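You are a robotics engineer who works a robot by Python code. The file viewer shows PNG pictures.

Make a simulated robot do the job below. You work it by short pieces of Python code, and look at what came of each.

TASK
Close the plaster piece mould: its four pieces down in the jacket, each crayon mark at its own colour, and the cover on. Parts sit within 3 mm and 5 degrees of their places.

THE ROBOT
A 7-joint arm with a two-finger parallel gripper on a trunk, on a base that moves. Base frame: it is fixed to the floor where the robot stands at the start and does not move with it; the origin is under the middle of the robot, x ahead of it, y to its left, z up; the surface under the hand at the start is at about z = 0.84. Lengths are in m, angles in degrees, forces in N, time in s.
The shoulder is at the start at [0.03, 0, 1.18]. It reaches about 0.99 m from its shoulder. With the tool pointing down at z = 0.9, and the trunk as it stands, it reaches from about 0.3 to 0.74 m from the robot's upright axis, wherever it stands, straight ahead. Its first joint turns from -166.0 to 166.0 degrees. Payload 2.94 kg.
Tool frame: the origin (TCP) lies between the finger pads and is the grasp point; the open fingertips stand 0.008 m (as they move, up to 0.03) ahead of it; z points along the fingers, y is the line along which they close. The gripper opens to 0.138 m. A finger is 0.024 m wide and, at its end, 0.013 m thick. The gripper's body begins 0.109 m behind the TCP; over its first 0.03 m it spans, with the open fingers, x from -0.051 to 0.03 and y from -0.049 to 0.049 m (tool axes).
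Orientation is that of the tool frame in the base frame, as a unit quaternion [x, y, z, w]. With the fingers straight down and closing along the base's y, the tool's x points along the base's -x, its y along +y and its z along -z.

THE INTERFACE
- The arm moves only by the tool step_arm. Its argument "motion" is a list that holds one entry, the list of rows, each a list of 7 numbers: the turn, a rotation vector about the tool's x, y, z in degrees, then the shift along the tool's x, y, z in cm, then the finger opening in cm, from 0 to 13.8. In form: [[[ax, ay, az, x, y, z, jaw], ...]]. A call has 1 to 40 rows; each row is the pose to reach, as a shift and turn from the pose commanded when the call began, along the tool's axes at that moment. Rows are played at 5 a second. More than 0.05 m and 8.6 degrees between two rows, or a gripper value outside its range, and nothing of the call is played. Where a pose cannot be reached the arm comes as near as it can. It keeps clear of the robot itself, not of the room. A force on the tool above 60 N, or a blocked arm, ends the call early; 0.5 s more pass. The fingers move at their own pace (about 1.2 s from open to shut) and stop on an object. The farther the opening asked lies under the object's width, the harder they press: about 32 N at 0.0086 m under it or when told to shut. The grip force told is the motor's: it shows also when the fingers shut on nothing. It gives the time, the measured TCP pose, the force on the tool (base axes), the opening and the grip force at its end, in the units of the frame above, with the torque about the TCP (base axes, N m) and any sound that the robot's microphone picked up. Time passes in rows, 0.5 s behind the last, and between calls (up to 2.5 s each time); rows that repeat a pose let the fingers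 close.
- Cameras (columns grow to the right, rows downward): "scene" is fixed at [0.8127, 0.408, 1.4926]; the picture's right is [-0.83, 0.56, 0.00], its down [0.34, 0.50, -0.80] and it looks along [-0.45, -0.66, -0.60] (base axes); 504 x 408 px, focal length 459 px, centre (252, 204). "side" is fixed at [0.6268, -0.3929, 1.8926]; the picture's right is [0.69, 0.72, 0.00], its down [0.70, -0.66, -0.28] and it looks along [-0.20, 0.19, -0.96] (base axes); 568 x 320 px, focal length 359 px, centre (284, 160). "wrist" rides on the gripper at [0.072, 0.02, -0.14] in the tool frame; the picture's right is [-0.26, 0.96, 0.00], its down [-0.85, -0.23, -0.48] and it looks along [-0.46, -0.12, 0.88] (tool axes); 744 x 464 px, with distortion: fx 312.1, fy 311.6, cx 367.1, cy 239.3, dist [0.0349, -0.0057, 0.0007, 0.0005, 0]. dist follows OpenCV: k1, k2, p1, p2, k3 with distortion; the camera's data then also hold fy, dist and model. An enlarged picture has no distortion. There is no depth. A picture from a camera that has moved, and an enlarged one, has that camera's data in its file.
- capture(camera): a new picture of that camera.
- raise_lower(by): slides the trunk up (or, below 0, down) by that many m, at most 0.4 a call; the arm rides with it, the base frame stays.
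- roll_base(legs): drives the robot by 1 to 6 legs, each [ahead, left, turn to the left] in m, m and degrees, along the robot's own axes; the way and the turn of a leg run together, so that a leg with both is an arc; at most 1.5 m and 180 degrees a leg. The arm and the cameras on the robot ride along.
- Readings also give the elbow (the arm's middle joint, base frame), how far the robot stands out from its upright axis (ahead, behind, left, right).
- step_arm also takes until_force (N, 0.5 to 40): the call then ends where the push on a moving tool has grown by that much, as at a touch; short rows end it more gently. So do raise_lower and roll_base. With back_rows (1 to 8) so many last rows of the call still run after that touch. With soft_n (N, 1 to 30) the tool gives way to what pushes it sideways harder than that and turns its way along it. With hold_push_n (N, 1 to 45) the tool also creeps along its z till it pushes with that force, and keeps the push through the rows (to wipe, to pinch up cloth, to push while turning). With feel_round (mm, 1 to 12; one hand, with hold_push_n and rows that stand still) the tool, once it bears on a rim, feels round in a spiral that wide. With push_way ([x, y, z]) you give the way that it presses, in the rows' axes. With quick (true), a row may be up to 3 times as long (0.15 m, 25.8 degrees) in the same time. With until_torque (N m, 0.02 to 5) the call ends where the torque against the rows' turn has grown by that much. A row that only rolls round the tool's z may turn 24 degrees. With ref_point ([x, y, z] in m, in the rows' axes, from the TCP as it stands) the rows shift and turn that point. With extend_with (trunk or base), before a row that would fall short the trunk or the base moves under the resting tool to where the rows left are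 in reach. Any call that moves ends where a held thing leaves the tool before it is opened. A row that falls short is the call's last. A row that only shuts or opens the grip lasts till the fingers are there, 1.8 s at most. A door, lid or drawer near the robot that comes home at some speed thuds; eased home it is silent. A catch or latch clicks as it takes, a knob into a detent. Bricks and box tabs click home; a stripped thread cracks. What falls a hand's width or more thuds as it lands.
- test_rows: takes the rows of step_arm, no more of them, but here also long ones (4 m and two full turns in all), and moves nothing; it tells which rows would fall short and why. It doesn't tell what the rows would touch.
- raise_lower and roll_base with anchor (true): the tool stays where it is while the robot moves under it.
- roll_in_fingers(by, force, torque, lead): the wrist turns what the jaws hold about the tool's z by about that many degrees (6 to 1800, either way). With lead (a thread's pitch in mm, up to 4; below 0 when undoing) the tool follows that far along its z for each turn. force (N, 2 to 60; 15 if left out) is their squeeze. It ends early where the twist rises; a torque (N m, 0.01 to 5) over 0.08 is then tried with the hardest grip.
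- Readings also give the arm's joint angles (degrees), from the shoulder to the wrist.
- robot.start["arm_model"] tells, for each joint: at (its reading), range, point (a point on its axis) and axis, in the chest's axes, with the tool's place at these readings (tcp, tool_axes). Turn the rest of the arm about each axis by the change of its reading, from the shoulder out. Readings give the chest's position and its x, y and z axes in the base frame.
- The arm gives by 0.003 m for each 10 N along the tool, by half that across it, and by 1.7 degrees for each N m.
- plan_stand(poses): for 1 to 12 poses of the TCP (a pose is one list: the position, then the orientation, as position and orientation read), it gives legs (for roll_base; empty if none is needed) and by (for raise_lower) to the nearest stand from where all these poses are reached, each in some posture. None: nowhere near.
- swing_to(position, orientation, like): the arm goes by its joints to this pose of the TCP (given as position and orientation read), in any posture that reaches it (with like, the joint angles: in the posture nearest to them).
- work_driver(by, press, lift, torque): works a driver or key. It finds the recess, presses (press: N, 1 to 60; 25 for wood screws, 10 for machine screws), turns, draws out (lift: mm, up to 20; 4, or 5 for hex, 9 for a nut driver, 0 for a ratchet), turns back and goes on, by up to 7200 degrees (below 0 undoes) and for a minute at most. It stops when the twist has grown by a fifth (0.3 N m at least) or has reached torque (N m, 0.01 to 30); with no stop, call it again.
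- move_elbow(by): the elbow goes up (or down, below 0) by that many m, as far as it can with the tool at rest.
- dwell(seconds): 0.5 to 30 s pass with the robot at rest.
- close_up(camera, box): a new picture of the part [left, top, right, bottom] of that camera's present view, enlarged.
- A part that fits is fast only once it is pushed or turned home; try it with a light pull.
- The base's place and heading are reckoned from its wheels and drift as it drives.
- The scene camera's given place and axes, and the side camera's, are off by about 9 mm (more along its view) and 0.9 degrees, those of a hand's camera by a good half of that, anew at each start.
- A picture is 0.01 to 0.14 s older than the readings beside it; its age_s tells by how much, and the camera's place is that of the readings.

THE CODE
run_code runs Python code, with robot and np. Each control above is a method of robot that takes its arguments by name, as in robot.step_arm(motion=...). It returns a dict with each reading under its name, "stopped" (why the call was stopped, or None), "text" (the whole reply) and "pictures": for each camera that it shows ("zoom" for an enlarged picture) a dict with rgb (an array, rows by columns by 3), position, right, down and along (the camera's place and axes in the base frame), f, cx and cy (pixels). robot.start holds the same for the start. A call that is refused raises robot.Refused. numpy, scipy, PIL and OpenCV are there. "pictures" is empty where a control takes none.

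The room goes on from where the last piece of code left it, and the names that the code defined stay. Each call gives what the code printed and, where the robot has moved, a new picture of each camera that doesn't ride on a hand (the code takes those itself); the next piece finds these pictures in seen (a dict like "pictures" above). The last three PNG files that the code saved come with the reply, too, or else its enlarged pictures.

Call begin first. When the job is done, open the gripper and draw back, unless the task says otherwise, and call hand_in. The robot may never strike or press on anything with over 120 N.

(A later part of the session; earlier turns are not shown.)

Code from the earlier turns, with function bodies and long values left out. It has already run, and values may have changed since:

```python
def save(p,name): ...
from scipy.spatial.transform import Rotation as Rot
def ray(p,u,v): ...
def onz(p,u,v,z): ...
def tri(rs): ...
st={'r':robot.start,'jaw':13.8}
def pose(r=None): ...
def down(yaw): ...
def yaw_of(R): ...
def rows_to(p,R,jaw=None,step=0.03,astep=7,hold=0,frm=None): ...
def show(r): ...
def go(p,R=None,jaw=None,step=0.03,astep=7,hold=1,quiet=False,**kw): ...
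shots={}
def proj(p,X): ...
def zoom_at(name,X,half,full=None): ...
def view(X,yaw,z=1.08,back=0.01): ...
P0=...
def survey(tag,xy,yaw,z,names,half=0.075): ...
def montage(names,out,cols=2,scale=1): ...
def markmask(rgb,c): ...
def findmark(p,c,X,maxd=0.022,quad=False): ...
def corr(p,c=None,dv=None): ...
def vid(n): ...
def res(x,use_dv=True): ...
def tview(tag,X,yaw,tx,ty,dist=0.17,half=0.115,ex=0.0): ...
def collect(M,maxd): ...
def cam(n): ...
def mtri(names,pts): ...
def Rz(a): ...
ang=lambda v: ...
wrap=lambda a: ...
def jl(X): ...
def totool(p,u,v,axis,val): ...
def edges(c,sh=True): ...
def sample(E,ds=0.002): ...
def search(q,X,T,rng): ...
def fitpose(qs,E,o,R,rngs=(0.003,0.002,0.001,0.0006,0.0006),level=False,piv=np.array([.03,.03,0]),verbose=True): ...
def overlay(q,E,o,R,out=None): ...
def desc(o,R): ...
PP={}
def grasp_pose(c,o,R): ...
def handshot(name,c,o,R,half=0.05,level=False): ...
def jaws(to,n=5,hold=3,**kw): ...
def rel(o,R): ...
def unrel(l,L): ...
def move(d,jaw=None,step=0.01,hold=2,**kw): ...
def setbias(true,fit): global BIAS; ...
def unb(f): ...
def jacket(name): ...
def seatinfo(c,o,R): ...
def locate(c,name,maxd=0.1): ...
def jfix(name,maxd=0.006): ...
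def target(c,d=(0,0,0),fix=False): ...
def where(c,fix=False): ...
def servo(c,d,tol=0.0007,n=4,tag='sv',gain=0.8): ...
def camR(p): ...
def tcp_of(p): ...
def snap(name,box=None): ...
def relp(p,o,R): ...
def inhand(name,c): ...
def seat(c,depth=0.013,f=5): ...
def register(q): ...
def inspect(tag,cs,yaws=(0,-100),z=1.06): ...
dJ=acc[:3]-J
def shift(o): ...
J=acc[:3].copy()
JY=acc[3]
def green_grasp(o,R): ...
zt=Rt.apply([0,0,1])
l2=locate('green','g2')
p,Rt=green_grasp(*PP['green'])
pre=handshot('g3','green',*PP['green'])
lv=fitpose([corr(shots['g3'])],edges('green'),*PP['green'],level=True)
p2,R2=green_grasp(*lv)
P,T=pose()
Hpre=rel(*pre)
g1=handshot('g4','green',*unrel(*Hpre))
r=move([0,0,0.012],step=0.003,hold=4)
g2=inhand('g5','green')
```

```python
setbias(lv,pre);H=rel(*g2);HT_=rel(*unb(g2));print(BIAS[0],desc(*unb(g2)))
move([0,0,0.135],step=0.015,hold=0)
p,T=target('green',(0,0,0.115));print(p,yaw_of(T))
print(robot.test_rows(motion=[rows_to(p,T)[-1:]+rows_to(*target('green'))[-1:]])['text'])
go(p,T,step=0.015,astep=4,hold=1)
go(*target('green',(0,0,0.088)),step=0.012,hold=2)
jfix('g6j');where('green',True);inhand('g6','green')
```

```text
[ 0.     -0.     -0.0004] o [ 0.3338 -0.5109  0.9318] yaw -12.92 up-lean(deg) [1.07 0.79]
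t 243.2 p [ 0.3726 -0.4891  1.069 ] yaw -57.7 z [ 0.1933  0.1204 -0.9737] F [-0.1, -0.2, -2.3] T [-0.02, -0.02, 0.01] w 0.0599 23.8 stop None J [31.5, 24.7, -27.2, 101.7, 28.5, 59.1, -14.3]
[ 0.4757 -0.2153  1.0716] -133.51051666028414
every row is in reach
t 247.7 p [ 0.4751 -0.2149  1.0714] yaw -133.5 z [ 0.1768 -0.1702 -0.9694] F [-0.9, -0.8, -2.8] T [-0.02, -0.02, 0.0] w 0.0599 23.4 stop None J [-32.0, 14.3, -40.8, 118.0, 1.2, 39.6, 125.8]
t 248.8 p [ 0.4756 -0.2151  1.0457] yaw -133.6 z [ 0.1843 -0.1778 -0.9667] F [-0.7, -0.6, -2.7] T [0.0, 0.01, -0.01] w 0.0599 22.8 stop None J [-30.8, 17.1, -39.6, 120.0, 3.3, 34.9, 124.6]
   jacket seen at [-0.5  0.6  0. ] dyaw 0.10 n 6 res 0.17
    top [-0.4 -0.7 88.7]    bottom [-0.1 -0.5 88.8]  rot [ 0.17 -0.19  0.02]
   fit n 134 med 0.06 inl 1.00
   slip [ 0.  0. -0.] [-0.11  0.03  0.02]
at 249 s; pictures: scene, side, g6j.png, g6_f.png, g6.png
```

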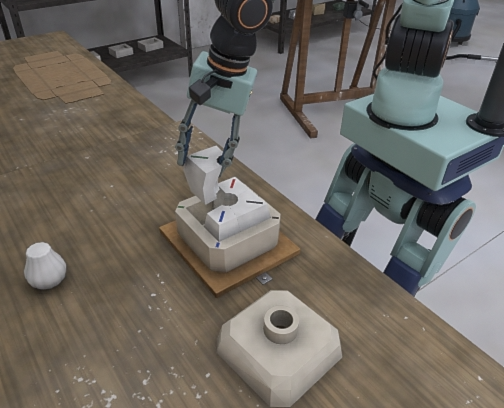

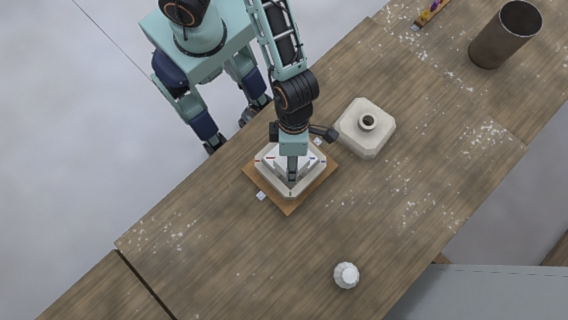

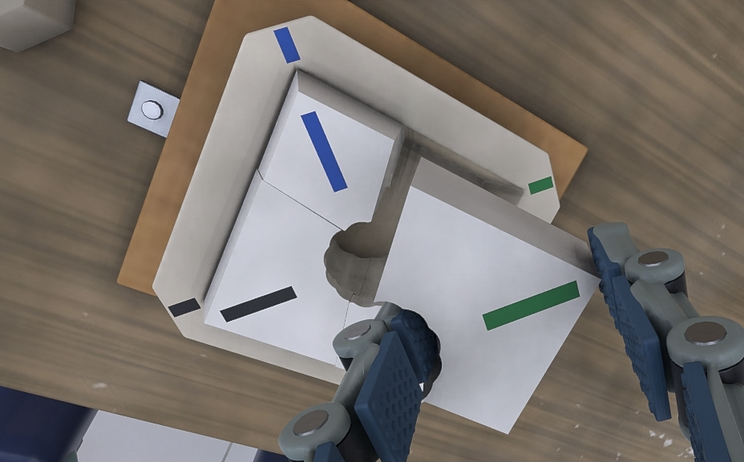

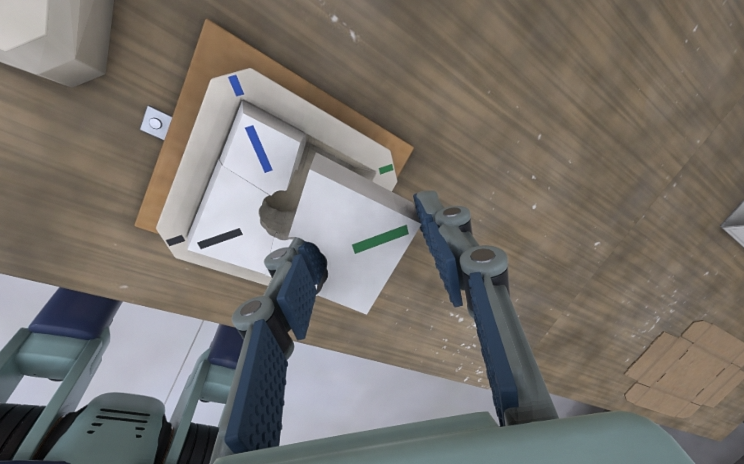

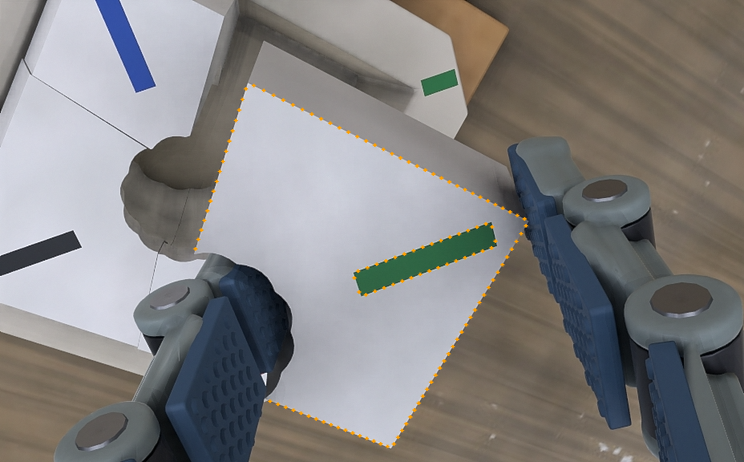

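```python
for dz in (0.05,0.025):
    r=go(*target('green',(0.0005,0.0005,dz),True),step=0.006,hold=2,until_force=4)
    jfix('sv');where('green',True);print(r.get('mean force'))
    if r['stopped']: break
else:
    servo('green',(0.0006,0.0006,0.010),n=2,gain=1)
inhand('g7','green');
```

```text
t 250.9 p [ 0.4759 -0.2154  1.0074] yaw -133.5 z [ 0.1844 -0.1776 -0.9667] F [0.5, 0.6, -2.6] T [0.01, 0.02, 0.01] w 0.0599 23.3 stop None J [-27.3, 21.8, -36.4, 121.7, 7.7, 28.9, 121.4]
   jacket seen at [0.1 1.1 0. ] dyaw 0.07 n 6 res 0.14
    top [ 1.   0.7 49.9]    bottom [ 1.2  1.  49.9]  rot [ 0.17 -0.14  0.03]
[-0.7, 0.19, -2.37]
t 252.6 p [ 0.4764 -0.2162  0.9813] yaw -133.5 z [ 0.1786 -0.1694 -0.9692] F [0.4, -0.4, -2.5] T [-0.03, 0.03, 0.0] w 0.0599 23.0 stop None J [-24.7, 24.9, -33.7, 122.2, 10.6, 25.8, 119.4]
   jacket seen at [-0.4  0.8  0. ] dyaw 0.12 n 4 res 0.14
    top [ 0.3  0.5 24.8]    bottom [ 0.2  0.1 24.7]  rot [-0.22  0.02 -0.09]
[-0.35, 0.36, -2.23]
   jacket seen at [-0.5  1.5  0. ] dyaw 0.12 n 4 res 0.2
    top [ 1.   1.3 10.5]    bottom [ 1.   0.9 10.4]  rot [-0.26  0.04 -0.09]
   F [0.03, 0.37, -2.66]
   jacket seen at [-0.5  0.7  0. ] dyaw 0.08 n 4 res 0.14
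    top [0.4 0.6 9.4]    bottom [0.3 0.2 9.4]  rot [-0.27  0.08 -0.1 ]
   F [0.11, 0.03, -2.61]
   fit n 133 med 0.08 inl 1.00
   slip [ 0. -0.  0.] [-0.13  0.01  0.02]
at 255 s; pictures: scene, side, sv.png, g7_f.png, g7.png
```

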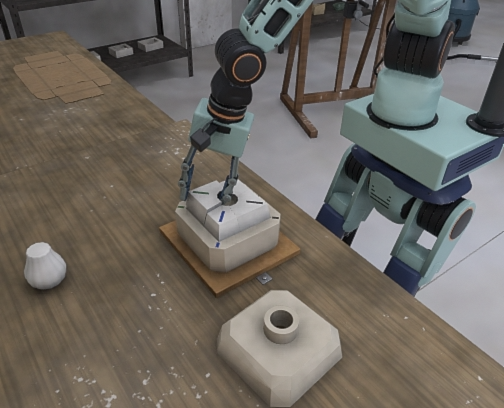

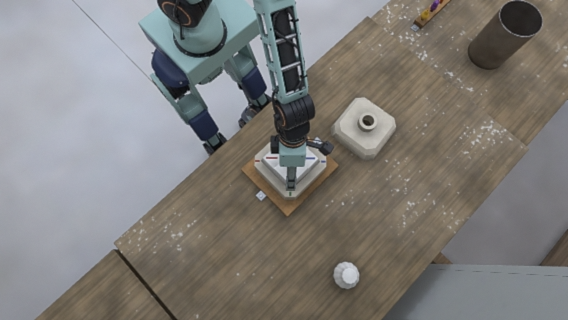

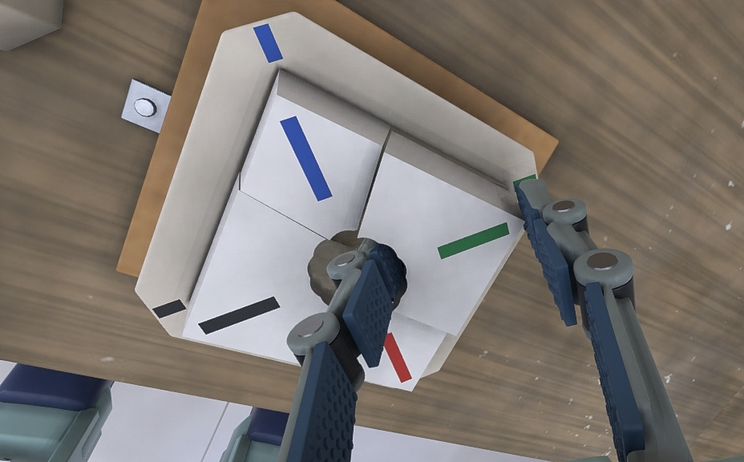

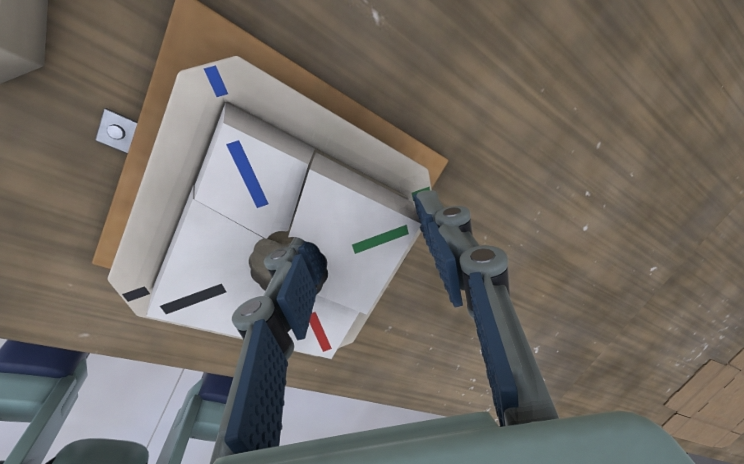

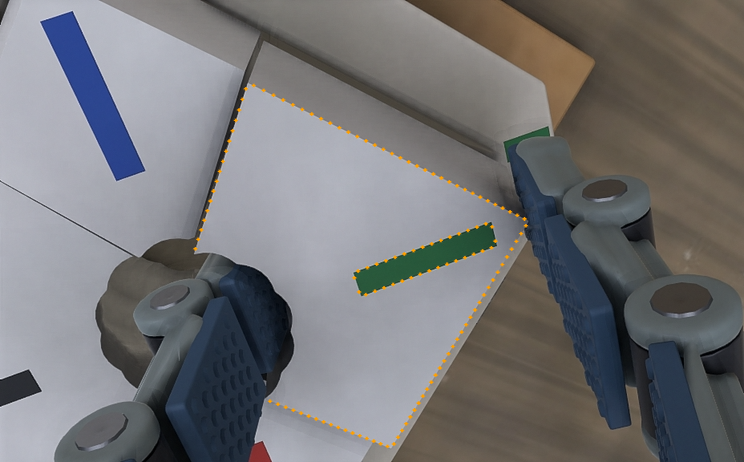

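```python
seat('green',0.014);inhand('g8','green');
```

```text
t 258.4 p [ 0.476  -0.2153  0.9573] yaw -133.6 z [ 0.1854 -0.1708 -0.9677] F [0.5, 0.0, -2.0] T [0.0, -0.03, 0.02] w 0.0599 18.6 stop stopped in row 14: the force on the tool changed by as much as was asked; the commanded pose now lies on the row's line, as far along as the tool got J [-22.2, 27.5, -30.9, 123.3, 13.2, 21.5, 117.5]
F [0.56, -0.35, -2.35]
   jacket seen at [-1.2  0.7  0. ] dyaw 0.07 n 4 res 0.27
    top [0.4 1.  1.3]    bottom [-0.3  0.8  1.2]  rot [-0.12  0.49 -0.13]
   fit n 132 med 0.07 inl 1.00
   slip [ 0.  -0.   0.1] [-0.22 -0.2   0.05]
at 259 s; pictures: scene, side, sv.png, g8_f.png, g8.png
```

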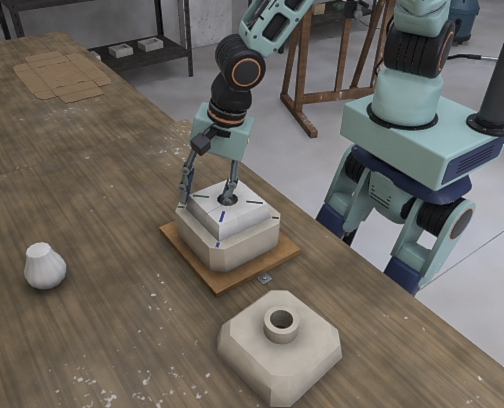

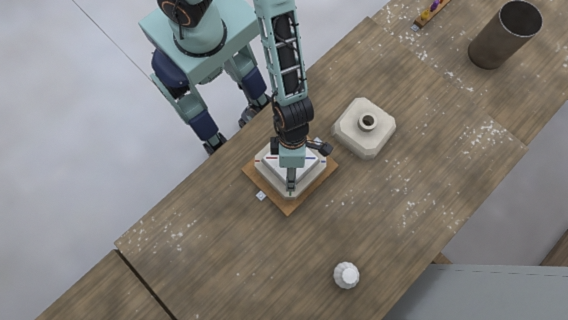

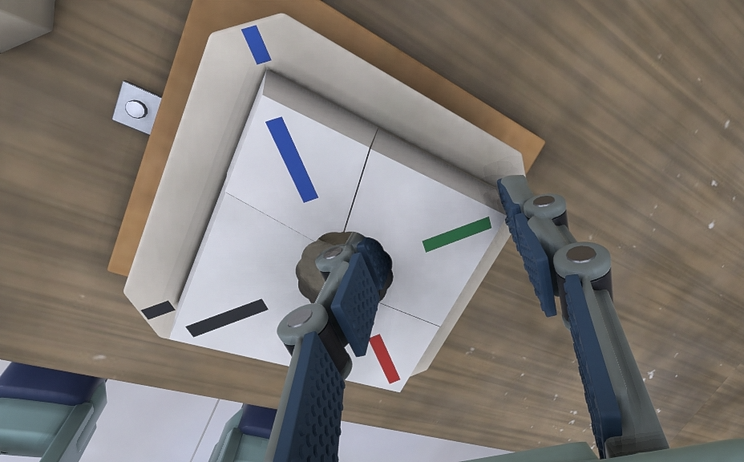

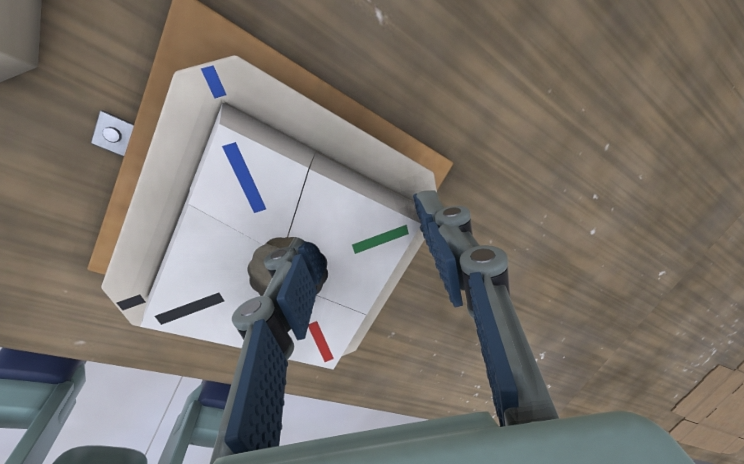

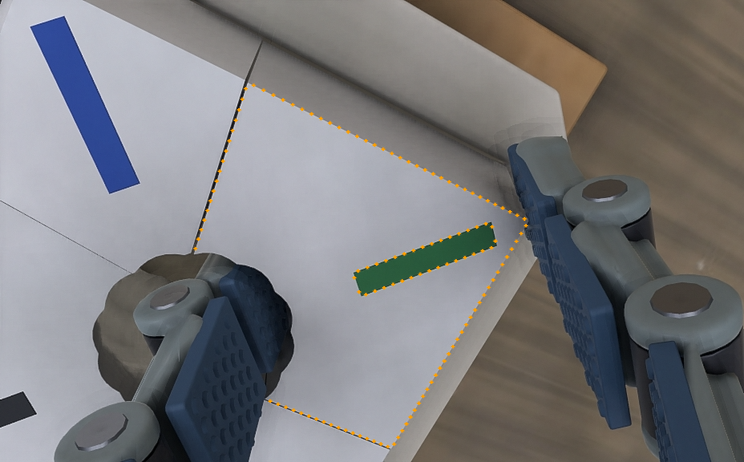

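```python
jaws(6.7,n=7,hold=3)
P,T=pose();r=go(P-T.apply([0,0,0.05]),T,step=0.003,hold=1,until_force=3)
if not r['stopped']:
    move([0,0,0.04],hold=0)
    S4=inspect('i4',['blue','black','red','green'],yaws=(-120,0,100))
```

```text
t 261.8 p [ 0.4755 -0.2158  0.9574] yaw -133.6 z [ 0.177  -0.166  -0.9701] F [-0.5, 0.1, 0.3] T [0.01, 0.01, -0.01] w 0.0672 0.0 stop None J [-21.7, 27.6, -30.6, 122.9, 13.4, 22.2, 117.1]
t 265.6 p [ 0.4672 -0.2066  1.0059] yaw -133.6 z [ 0.177  -0.166  -0.9701] F [0.1, 0.4, 0.0] T [0.01, 0.02, 0.0] w 0.0672 0.0 stop None J [-29.0, 20.8, -37.1, 123.3, 7.9, 28.8, 122.0]
t 267.0 p [ 0.4669 -0.2058  1.0459] yaw -133.6 z [ 0.177  -0.166  -0.9701] F [0.6, -0.4, 0.4] T [-0.01, -0.01, 0.0] w 0.0672 0.2 stop None J [-32.8, 15.9, -40.7, 121.2, 3.3, 35.3, 125.4]
   marks 2 [-0.1 -0.1 -0.1]
   marks 4 [ 0.9 -0.3 -0. ]
   marks 4 [ 1.3 -0.2 -0. ]
   fit n 317 med 0.20 inl 0.96
blue off mm [ 0.8  1.2 -0.5] rot [ 0.73 -0.12  0.48]
   fit n 397 med 0.26 inl 0.96
black off mm [ 0.5  0.6 -0.3] rot [-0.57 -0.47  0.16]
   fit n 334 med 0.12 inl 0.98
red off mm [ 1.2  0.8 -0.6] rot [0.1  0.06 0.2 ]
   fit n 390 med 0.22 inl 0.97
green off mm [ 0.3  0.3 -0.4] rot [ 0.42 -0.01  0.27]
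at 276 s; pictures: scene, side, i41.png, i42_f.png, i42.png
```

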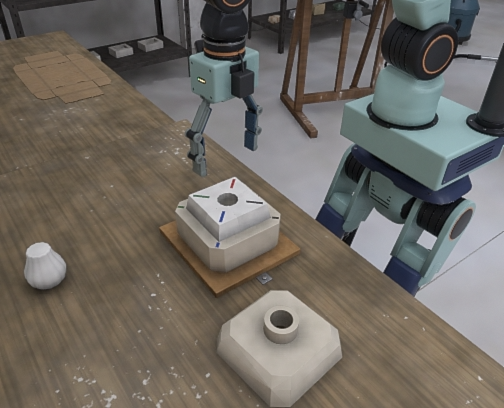

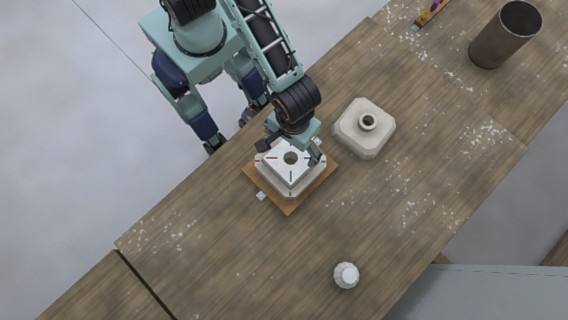

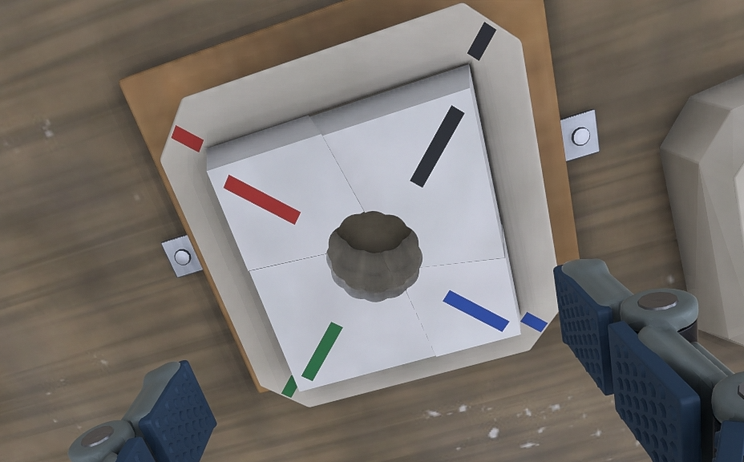

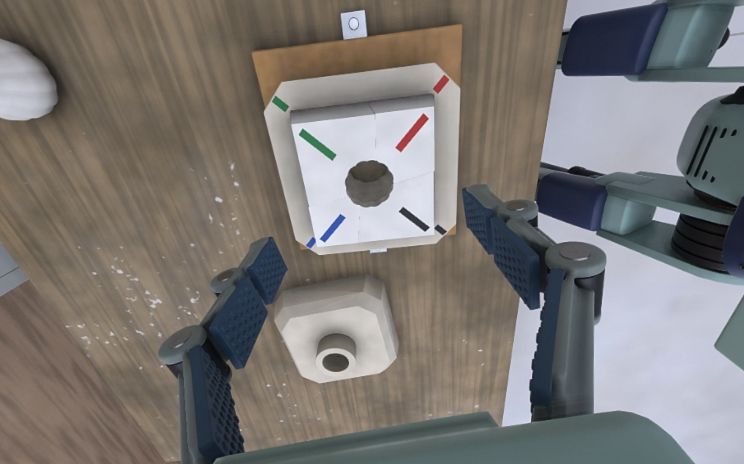

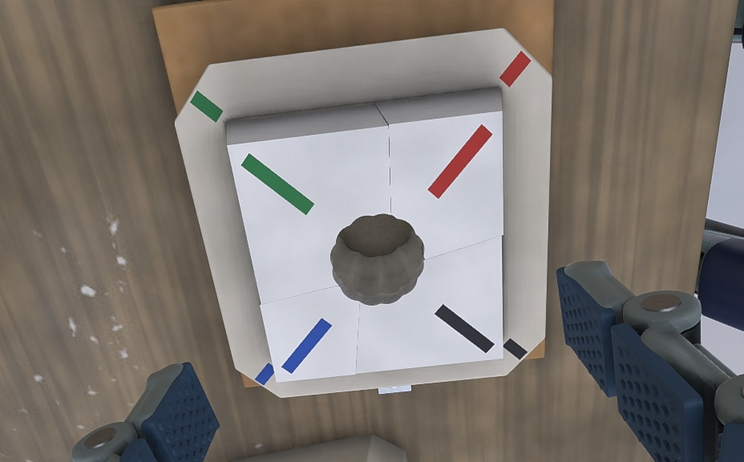

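```python
nm=[f'c{i}_cover' for i in range(4)]
Xk,e=mtri(nm,[(347,269),(1103,225),(398,706),(1131,741)]);print(Xk,e)
for pts in [[(380,95),(1030,341)],[(433,116),(1072,352)]]: print(mtri(nm,pts))
for i,(uvs) in enumerate([[(393,46),(444,68),(191,145),(179,207)],[(1150,0),(1200,21),(941,102),(927,165)],[(445,483),(492,505),(235,579),(220,634)],[(1177,520),(1224,543),(973,616),(960,669)]]):
    for u,v in uvs: print(i,((onz(cam(nm[i]),u%744+.5,v%462+.5,0.84)-Xk)*1000).round(1),end=' ')
    print()
Xk=Xk+dJ
P0['cover']=np.r_[Xk[:2],0.885]
go([0.48,-0.05,1.08],down(90),jaw=13.8,quiet=True)
survey('d0',Xk[:2]+[0,-0.01],90,1.05,['cover'],0.11)
survey('d1',Xk[:2]+[-0.01,0],0,1.05,['cover'],0.11)
survey('d2',Xk[:2]+[0,0.01],-90,1.05,['cover'],0.11)
montage([f'd{i}_cover' for i in range(3)],'a.png')
```

```text
[0.5086 0.0708 0.9099] [0.6, 0.8, 0.4, 0.4]
(array([0.5411, 0.0596, 1.0638]), [53.7, 53.7])
(array([0.5288, 0.0268, 0.9662]), [44.3, 44.3])
0 [ 89.7 -49.5 -69.9] 0 [ 72.6 -73.6 -69.9] 0 [ 71.3  72.7 -69.9] 0 [ 41.   92.9 -69.9] 
1 [ 49.8  88.7 -69.9] 1 [ 72.8  73.  -69.9] 1 [-71.6  72.2 -69.9] 1 [-91.9  43.8 -69.9] 
2 [-88.3  50.  -69.9] 2 [-72.   72.  -69.9] 2 [-72.9 -71.7 -69.9] 2 [-47.4 -90.3 -69.9] 
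3 [-50.4 -89.  -69.9] 3 [-72.7 -71.6 -69.9] 3 [ 72.3 -71.8 -69.9] 3 [ 90.6 -46.1 -69.9] 
t 279.1 p [0.51   0.0625 1.0498] yaw 89.8 z [-0.0028  0.0028 -1.    ] F [-0.3, 0.2, -0.1] T [0.03, -0.01, -0.01] w 0.1381 0.0 stop None J [-17.9, 29.6, 6.2, 93.0, -3.4, 57.7, -64.4]
t 282.5 p [0.5028 0.0706 1.0481] yaw 0.0 z [ 0.004  0.    -1.   ] F [-0.9, -1.2, 0.5] T [0.0, 0.02, -0.02] w 0.1381 0.0 stop None J [-32.7, 29.5, -11.7, 94.0, 6.7, 57.2, 18.9]
t 285.5 p [0.5112 0.0816 1.0504] yaw -90.2 z [-0.0028  0.     -1.    ] F [0.9, 0.1, 0.6] T [0.03, 0.01, 0.03] w 0.1381 0.1 stop None J [-46.9, 34.0, -31.5, 90.9, 19.7, 60.8, 100.2]
at 286 s; pictures: scene, side, d2_f.png, d2_cover.png, a.png
```

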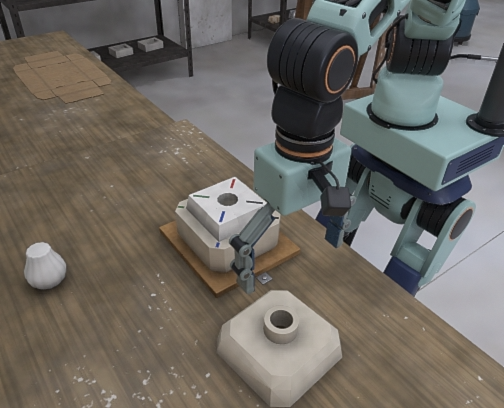

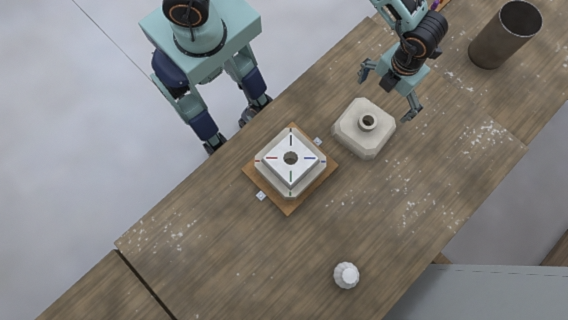

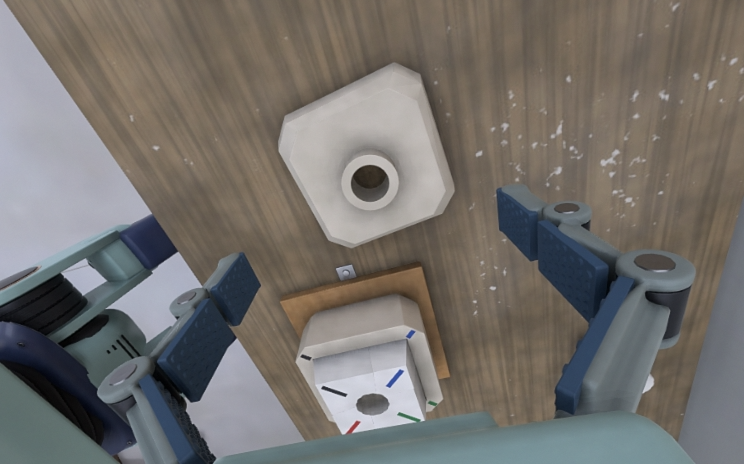

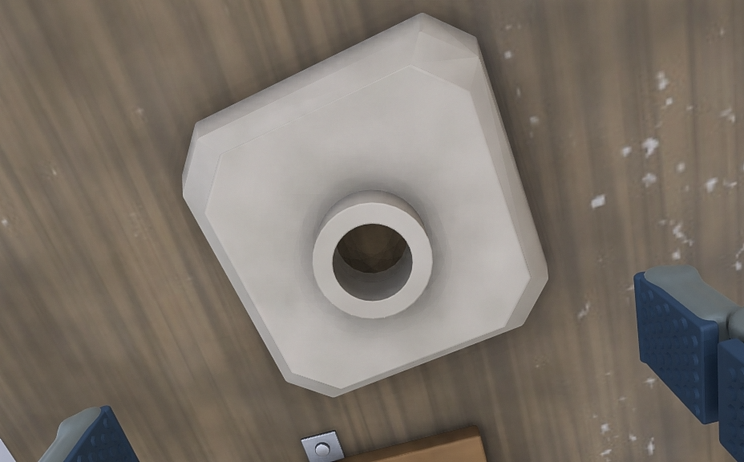

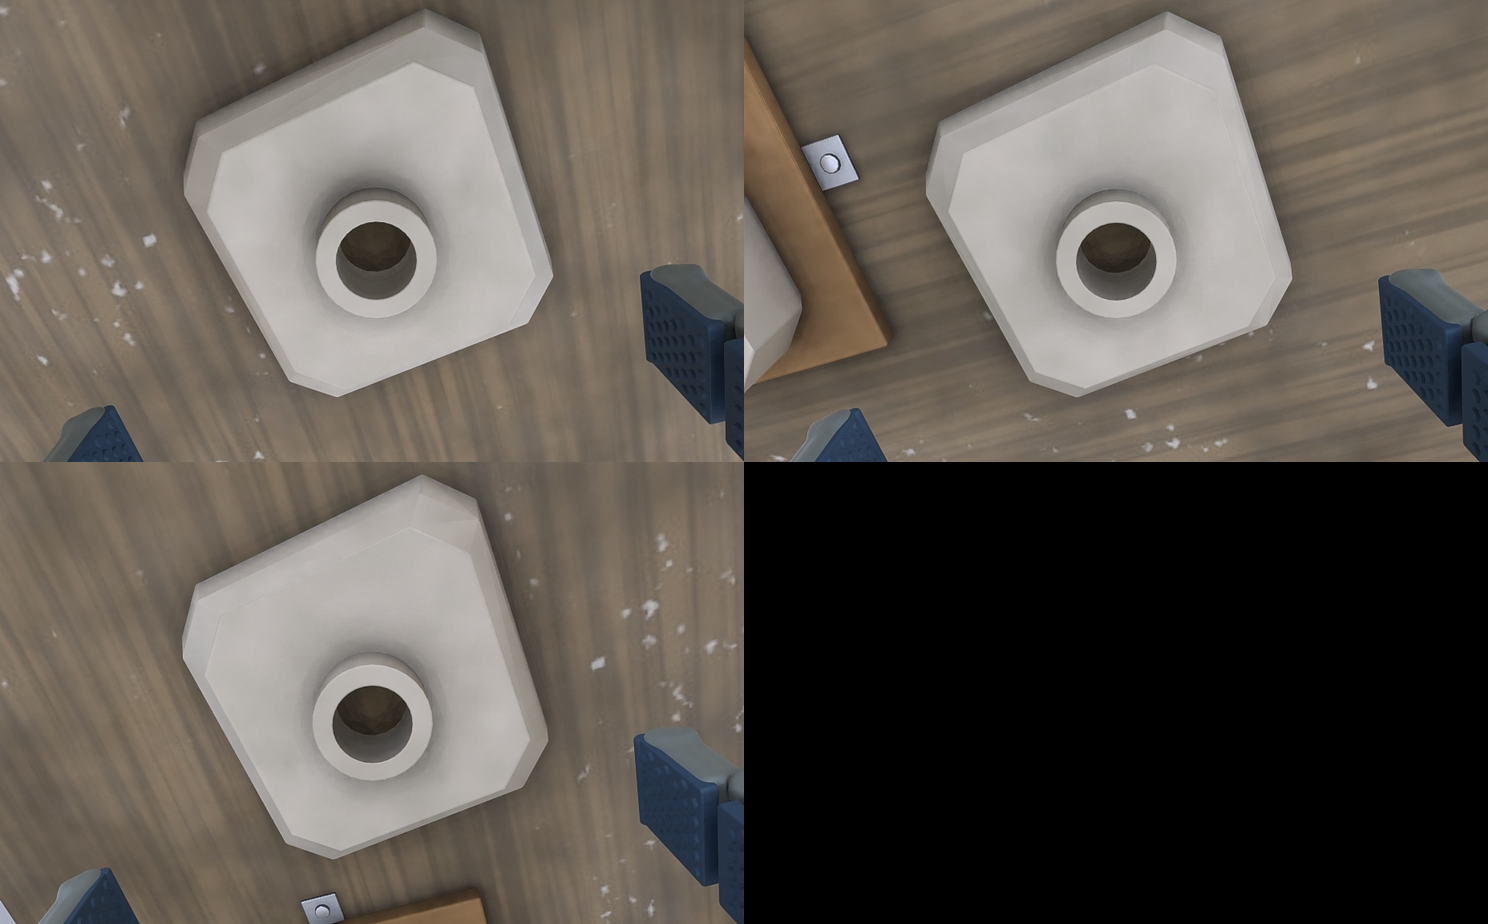

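```python
nm=[f'd{i}_cover' for i in range(3)]+['d0_cover']
Xk2,e=mtri(nm,[(376,260),(1116,261),(372,723)]);print(Xk2,e)
for k,pts in {'top1':[(414,62),(949,212),(336,851)],'top2':[(473,87),(963,152),(291,836)],'bot2':[(478,34),(940,122)],'top3':[(1156,64),(205,676)],'mid1':[(428,25),(926,193),(334,859)],'mid2':[(483,50),(938,135),(286,843)],'mid3':[(552,276),(1166,28),(183,657)]}.items():
    X,e=mtri(nm,pts);print(k,X,((X-Xk2)*1000).round(1),e)
q=cam('d1_cover')
for uv in [(1056,260),(1176,260),(1076,260),(1157,260)]: print(np.linalg.norm(onz(q,uv[0]-744+.5,uv[1]+.5,Xk2[2])-Xk2))
for i,(uvs) in enumerate([[(426,9),(478,34),(198,121)],[(1168,11),(1220,35),(940,122)],[(422,474),(476,498),(196,584)]]):
    for u,v in uvs: 
        X=(onz(cam(nm[i]),u%744+.5,v%462+.5,0.84)-Xk2)*1000;print(i,X.round(1),'%.1f'%ang(X),end=' ')
    print()
q=cam('jz0')
for uv in [(210,94),(186,153),(479,6),(532,41),(568,292),(534,337)]: print((Rz(-1.22).apply(onz(q,uv[0]+.5,uv[1]+.5,0.9201)-(J-dJ))*1000).round(1))
```

```text
[0.5093 0.0712 0.9105] [0.7, 0.5, 0.3]
top1 [0.4722 0.0001 0.8882] [-37.1 -71.1 -22.3] [1.0, 1.4, 1.4]
top2 [0.4502 0.0157 0.8872] [-59.1 -55.5 -23.3] [0.4, 0.6, 0.3]
bot2 [ 0.4376 -0.0014  0.8409] [-71.7 -72.6 -69.6] [0.6, 0.6]
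top3 [0.4385 0.1075 0.8897] [-70.8  36.3 -20.8] [0.3, 0.3]
mid1 [ 0.4641 -0.0121  0.8723] [-45.2 -83.3 -38.2] [2.1, 0.9, 1.3]
mid2 [0.4414 0.0037 0.8705] [-67.9 -67.5 -40.1] [0.9, 0.4, 0.4]
mid3 [0.4264 0.1158 0.8726] [-82.9  44.6 -38. ] [0.6, 0.4, 0.3]
0.02681268675225666
0.026983761731970247
0.017857711037895792
0.018455575631859622
0 [-50.7 -89.6 -70.5] -119.5 0 [-72.4 -72.8 -70.5] -134.8 0 [ 71.6 -72.  -70.5] -45.2 
1 [-88.8  50.  -70.5] 150.6 1 [-72.6  71.9 -70.5] 135.2 1 [-71.2 -72.4 -70.5] -134.5 
2 [ 49.5  89.8 -70.5] 61.1 2 [ 72.4  73.1 -70.5] 45.3 2 [-72.4  72.2 -70.5] 135.1 
[-81.4 -60.8  -0. ]
[-61.  -81.7  -0. ]
[-81.   62.8  -0. ]
[-61.5  82.4  -0. ]
[60.3 82.1 -0. ]
[81.3 60.8 -0. ]
at 286 s; pictures: none, as the robot has not moved
```

```python
def octa(a,b,z): 
    v=[(a,-b),(a,b),(b,a),(-b,a),(-a,b),(-a,-b),(-b,-a),(b,-a)];return [np.array([x,y,z]) for x,y in v]
def circ(r,z,n=24): return [np.array([r*np.cos(t),r*np.sin(t),z])*1 for t in np.arange(n)*2*np.pi/n]
def loop(v): return [(v[i],v[(i+1)%len(v)]) for i in range(len(v))]
def cov_edges(side=4):
    b=octa(.0815,.0615,-.070)
    return loop(circ(.0269,0))+loop(circ(.018,0))+loop(octa(.0655,.0465,-.022))+[loop(b)[i%8] for i in (side-1,side)]
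def fitcov(q,o,R,side=4,**kw): return fitpose([q],cov_edges(side),o,R,piv=np.zeros(3),**kw)
acc=[]
for n,side in (('d0_cover',6),('d1_cover',4),('d2_cover',2)):
    q=cam(n);o,R=fitcov(q,Xk2,Rz(8.1),side,level=True,rngs=(.002,.0015,.001,.001));print(desc(o,R));acc.append(np.r_[o,ang(R.apply([1,0,0]))])
acc=np.mean(acc,0);PP['cover']=(acc[:3],Rz(acc[3]));print(acc)
pc=acc[:3]+[0,0,0.0105];Rt=down(acc[3])
go(pc+[0,0,0.10],Rt,jaw=8.0,hold=0)
go(pc+[0,0,0.04],Rt,step=0.015,hold=3)
def covshot(name,o,R,**kw):
    f=snap(name+'_f');zoom_at(name,o+[0,0,-0.03],0.10,f);q=corr(shots[name])
    o,R=fitcov(q,o,R,**kw);print(name,desc(o,R));overlay(q,cov_edges(),o,R,name+'.png');return o,R
l2=covshot('e1',*PP['cover'],level=True)
```

```text
fit n 408 med 0.25 inl 0.70
o [0.5086 0.0704 0.9143] yaw 8.25 up-lean(deg) [ 0. -0.]
   fit n 412 med 0.50 inl 0.81
o [0.5094 0.0711 0.9095] yaw 8.15 up-lean(deg) [ 0. -0.]
   fit n 405 med 0.25 inl 0.81
o [0.5094 0.0716 0.9102] yaw 8.17 up-lean(deg) [-0. -0.]
[0.5091 0.071  0.9114 8.1919]
t 289.0 p [0.5104 0.0714 1.0213] yaw 8.5 z [ 0.0061 -0.0016 -1.    ] F [0.5, 0.7, -0.1] T [-0.04, -0.03, -0.02] w 0.0795 0.0 stop None J [-31.1, 32.2, -10.1, 94.2, 6.5, 53.9, 10.4]
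t 290.4 p [0.5088 0.0688 0.9605] yaw 8.3 z [-0.0043  0.0037 -1.    ] F [0.5, -0.7, -1.0] T [0.01, -0.01, 0.01] w 0.0795 0.1 stop None J [-29.9, 37.5, -8.9, 96.3, 7.7, 46.9, 9.5]
   fit n 365 med 0.51 inl 0.68
e1 o [0.5096 0.0725 0.9094] yaw 8.12 up-lean(deg) [ 0. -0.]
at 290 s; pictures: scene, side, e1_f.png, e1.png
```

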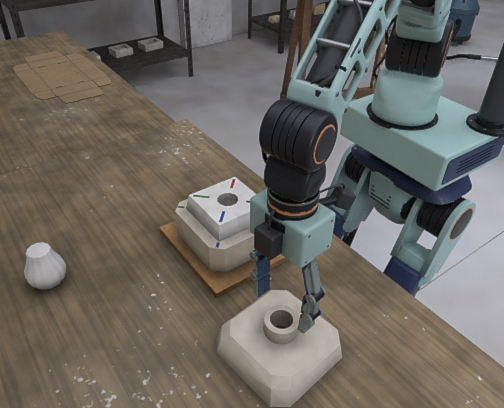

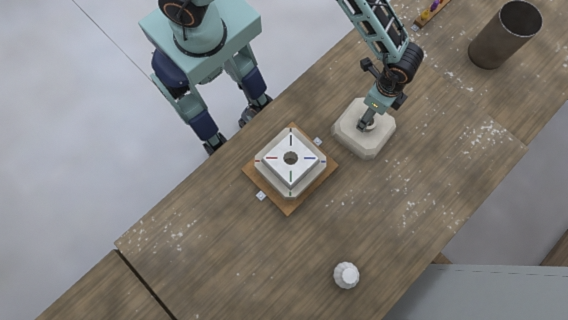

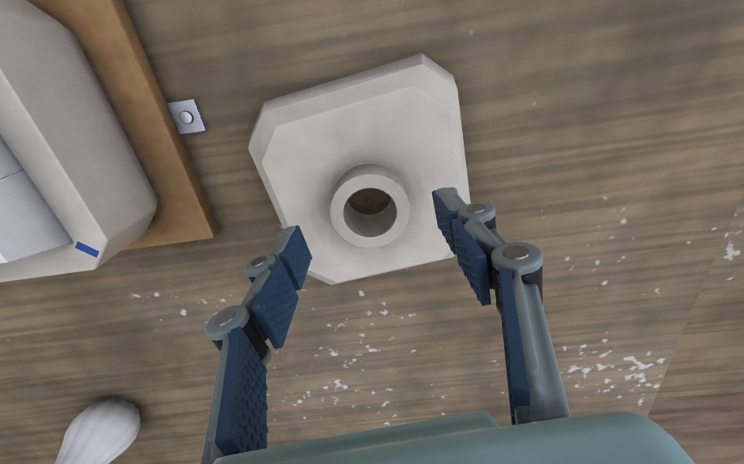

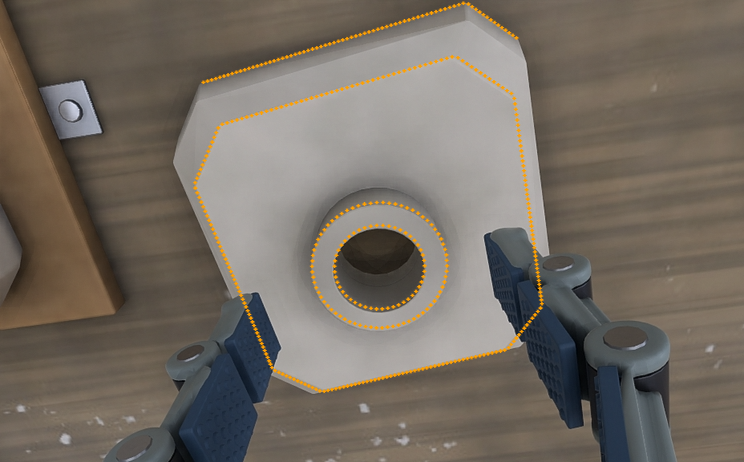

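```python
PP['cover']=(np.r_[l2[0][:2],0.9105],l2[1])
pc=np.r_[l2[0][:2],0.921];Rt=down(ang(l2[1].apply([1,0,0])))
r=go(pc,Rt,step=0.008,hold=2,until_force=4)
lv=covshot('e2',*PP['cover'],level=True,rngs=(.002,.0015,.001,.001))
print('offset in tool',rel(*lv)[0]*1000)
if not r['stopped'] and np.linalg.norm(rel(*lv)[0][:2])<0.003:
    pre=covshot('e2',*lv,rngs=(.001,.001));Hpre=rel(*pre)
    jaws(4.0,n=9)
    snap('_');g1=covshot('e3',*unrel(*Hpre),rngs=(.0015,.001,.001));H=rel(*g1)
    r=move([0,0,0.018],step=0.003,hold=4);print(r['mean force'])
    snap('_');g2=covshot('e4',*unrel(*H),rngs=(.0015,.001,.001));print(rel(*g2)[0]*1000,H[0]*1000)
```

```text
t 292.6 p [0.5092 0.0715 0.9217] yaw 7.8 z [ 0.0041 -0.0017 -1.    ] F [0.3, 0.3, 0.7] T [-0.01, -0.01, 0.0] w 0.0795 0.1 stop None J [-30.0, 41.6, -8.5, 96.7, 8.1, 42.1, 10.0]
   fit n 332 med 0.38 inl 0.80
e2 o [0.5088 0.0717 0.9094] yaw 8.15 up-lean(deg) [ 0. -0.]
offset in tool [-0.1901 -1.1364 13.0539]
   fit n 335 med 0.15 inl 0.81
e2 o [0.5085 0.0714 0.9094] yaw 8.20 up-lean(deg) [-0.27 -0.41]
t 296.6 p [0.5102 0.0703 0.9217] yaw 7.6 z [ 0.0041 -0.0017 -1.    ] F [1.0, 0.5, -0.2] T [0.42, 0.04, 0.12] w 0.0537 30.7 stop None J [-29.9, 41.6, -8.5, 96.8, 8.1, 42.1, 10.0]
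   fit n 335 med 0.19 inl 0.82
e3 o [0.5089 0.071  0.9086] yaw 8.09 up-lean(deg) [-0.29 -0.74]
t 298.9 p [0.5115 0.0712 0.9402] yaw 7.8 z [ 0.0021 -0.0019 -1.    ] F [-0.4, 0.3, -7.3] T [0.0, 0.0, -0.01] w 0.0537 31.1 stop None J [-30.2, 39.7, -8.8, 96.5, 7.7, 44.3, 10.3]
[0.03, 0.17, -7.32]
   fit n 329 med 0.26 inl 0.83
e4 o [0.51   0.0707 0.9276] yaw 8.11 up-lean(deg) [-0.38 -0.65]
[ 0.2048 -0.7347 12.912 ] [ 0.2189 -0.7696 12.9883]
at 299 s; pictures: scene, side, _.png, e4_f.png, e4.png
```

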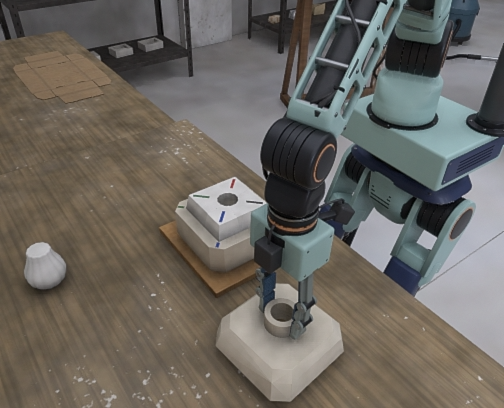

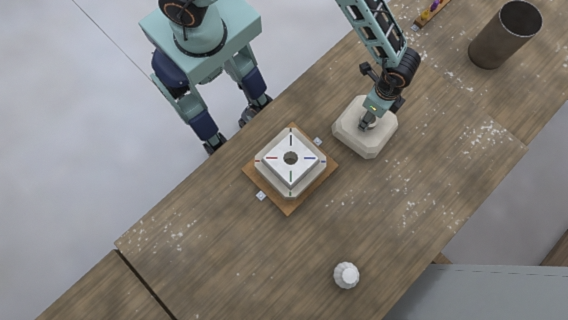

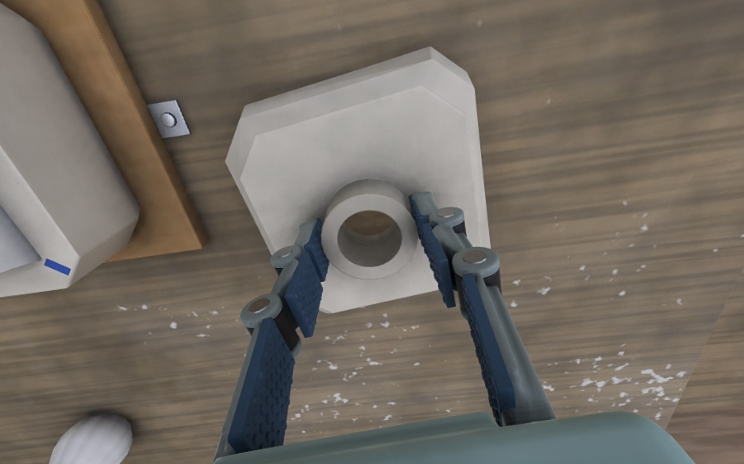

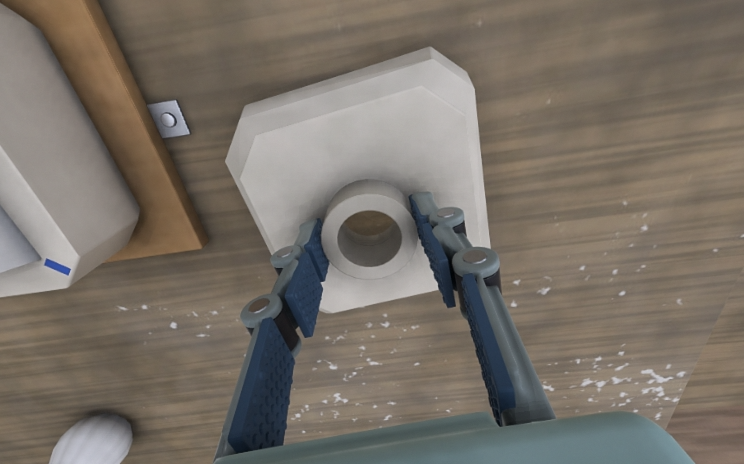

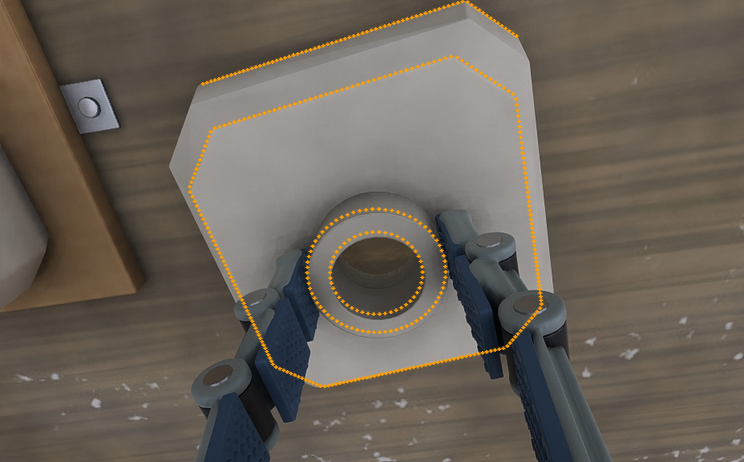

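```python
# cover frame at the knob's top; level as it stood on the table
Rrel=relp(shots['e4'],*g2)[1]*(pre[1].inv()*Rz(ang(pre[1].apply([1,0,0]))))
HC=(np.array([0.0003,-0.0003,0.0112]),Rrel);print((down(0).inv()*Rrel.inv()).as_rotvec(degrees=True))
def ctarget(d):
    R=Rz(JY);o=np.array([J[0],J[1],0.9201+0.0705])+np.array(d);T=R*HC[1].inv();return o-T.apply(HC[0]),T
move([0,0,0.135],step=0.015,hold=0)
go(*ctarget((0,0,0.07)),step=0.015,hold=1)
go(*ctarget((0,0,0.042)),step=0.008,hold=3)
p,T=ctarget((0,0,0.042));print('reading-target',(pose()[0]-p)*1000)
f=snap('e5_f');print('picture-target',(pose()[0]-p)*1000)
g=covshot('e5',*unrel(*H),rngs=(.0015,.001,.001));print(rel(*g)[0]*1000,H[0]*1000)
r=robot.close_up(camera='scene',box=[150,130,310,290]); save(r['pictures']['zoom'],'a.png')
```

```text
[ 0.4317 -0.0016  0.4621]
t 301.3 p [0.5094 0.0717 1.0748] yaw 7.8 z [ 0.0021 -0.0019 -1.    ] F [0.3, -1.2, -7.4] T [-0.02, 0.01, 0.03] w 0.0537 31.0 stop None J [-31.0, 28.3, -9.9, 90.8, 5.0, 61.3, 12.3]
t 305.7 p [ 0.4463 -0.1853  1.0715] yaw 1.1 z [-0.0039 -0.01   -0.9999] F [-0.9, 0.1, -8.4] T [0.03, 0.01, 0.01] w 0.0537 31.3 stop None J [-10.0, 14.0, -18.2, 113.2, 4.5, 53.6, -11.5]
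t 307.2 p [ 0.444  -0.1845  1.0448] yaw 0.8 z [ 0.0061 -0.008  -1.    ] F [0.0, 0.3, -7.4] T [-0.01, 0.02, 0.01] w 0.0537 31.1 stop None J [-9.5, 15.9, -17.7, 116.0, 5.8, 48.5, -12.0]
reading-target [-0.9278  0.0719  1.0026]
picture-target [-1.2301  0.5261 -0.1519]
   fit n 335 med 0.30 inl 0.81
e5 o [ 0.4436 -0.185   1.0308] yaw 1.24 up-lean(deg) [-0.52 -0.39]
[ 0.1839 -0.8512 12.8213] [ 0.2189 -0.7696 12.9883]
at 307 s; pictures: scene, side, e5_f.png, e5.png, a.png
```

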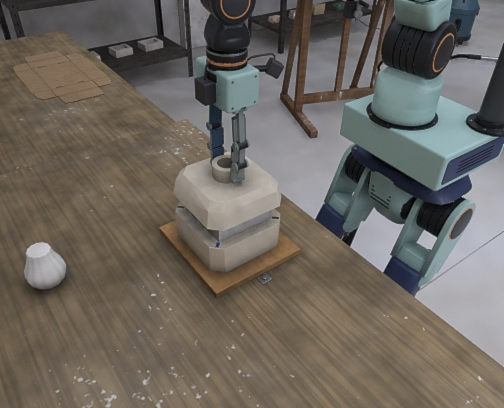

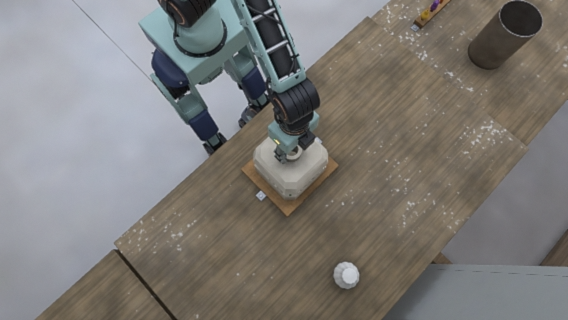

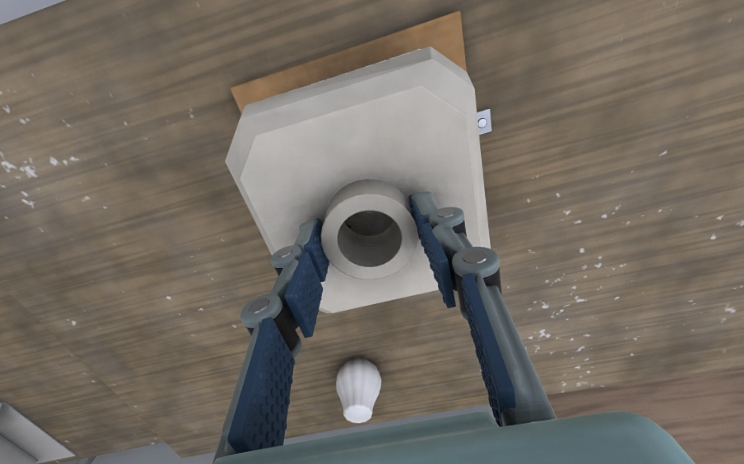

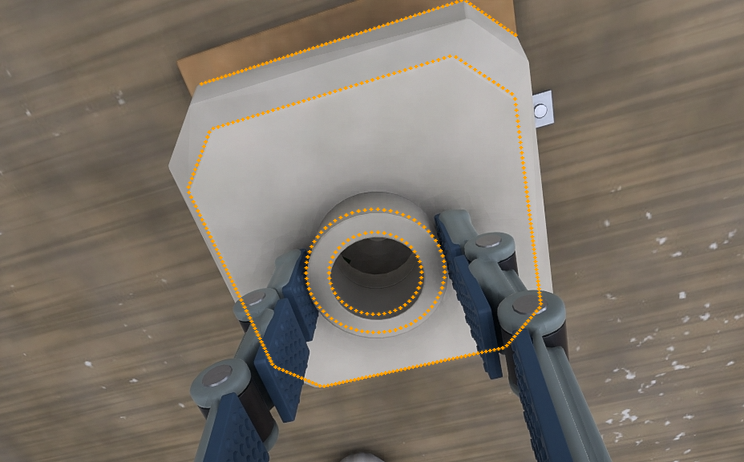

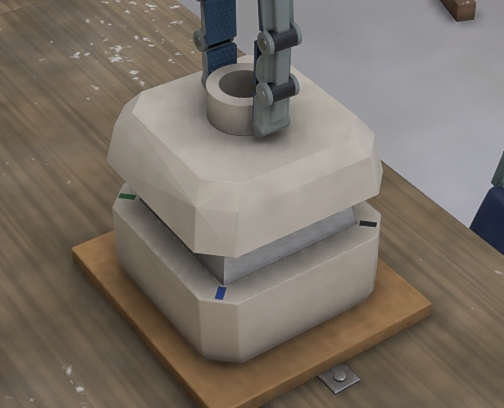

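```python
r=move([0.001,-0.0003,-0.030],step=0.003,hold=3,until_force=5)
p,T=ctarget((0,0,0));print('reading-target',(pose()[0]-p)*1000,r.get('mean force'))
snap('_');print('picture-target',(pose()[0]-p)*1000)
if not r['stopped']:
    r=move([0,0,-0.016],step=0.001,hold=2,until_force=9)
    r=robot.dwell(seconds=1);st['r']=r;print('F',r.get('mean force'),r['wrist_torque']);print('reading-target',(pose()[0]-p)*1000)
snap('e6_f');print('picture-target',(pose()[0]-p)*1000)
r=robot.close_up(camera='scene',box=[160,150,300,285]); save(r['pictures']['zoom'],'a.png')
```

```text
t 310.2 p [ 0.4462 -0.1846  1.0151] yaw 0.6 z [ 0.004 -0.008 -1.   ] F [0.2, 0.3, -6.8] T [0.05, 0.03, -0.03] w 0.0537 31.3 stop None J [-10.8, 19.6, -19.4, 117.4, 8.6, 44.0, -14.3]
reading-target [ 1.2722 -0.0281 13.3026] [0.23, 0.07, -7.3]
picture-target [ 0.0821  0.0641 12.7329]
t 314.2 p [ 0.4447 -0.1851  1.0021] yaw 0.6 z [ 0.006 -0.002 -1.   ] F [-0.5, -0.2, -7.3] T [0.0, 0.07, -0.02] w 0.0537 31.3 stop stopped in row 17: the force on the tool changed by as much as was asked; the commanded pose now lies on the row's line, as far along as the tool got J [-10.0, 20.8, -18.8, 117.9, 9.6, 42.4, -15.3]
F [-2.04, 0.62, -5.63] [-0.03, 0.01, -0.04]
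reading-target [-0.1278 -0.6281  0.4026]
picture-target [-1.0369 -0.0468  0.8699]
at 315 s; pictures: scene, side, _.png, e6_f.png, a.png
```

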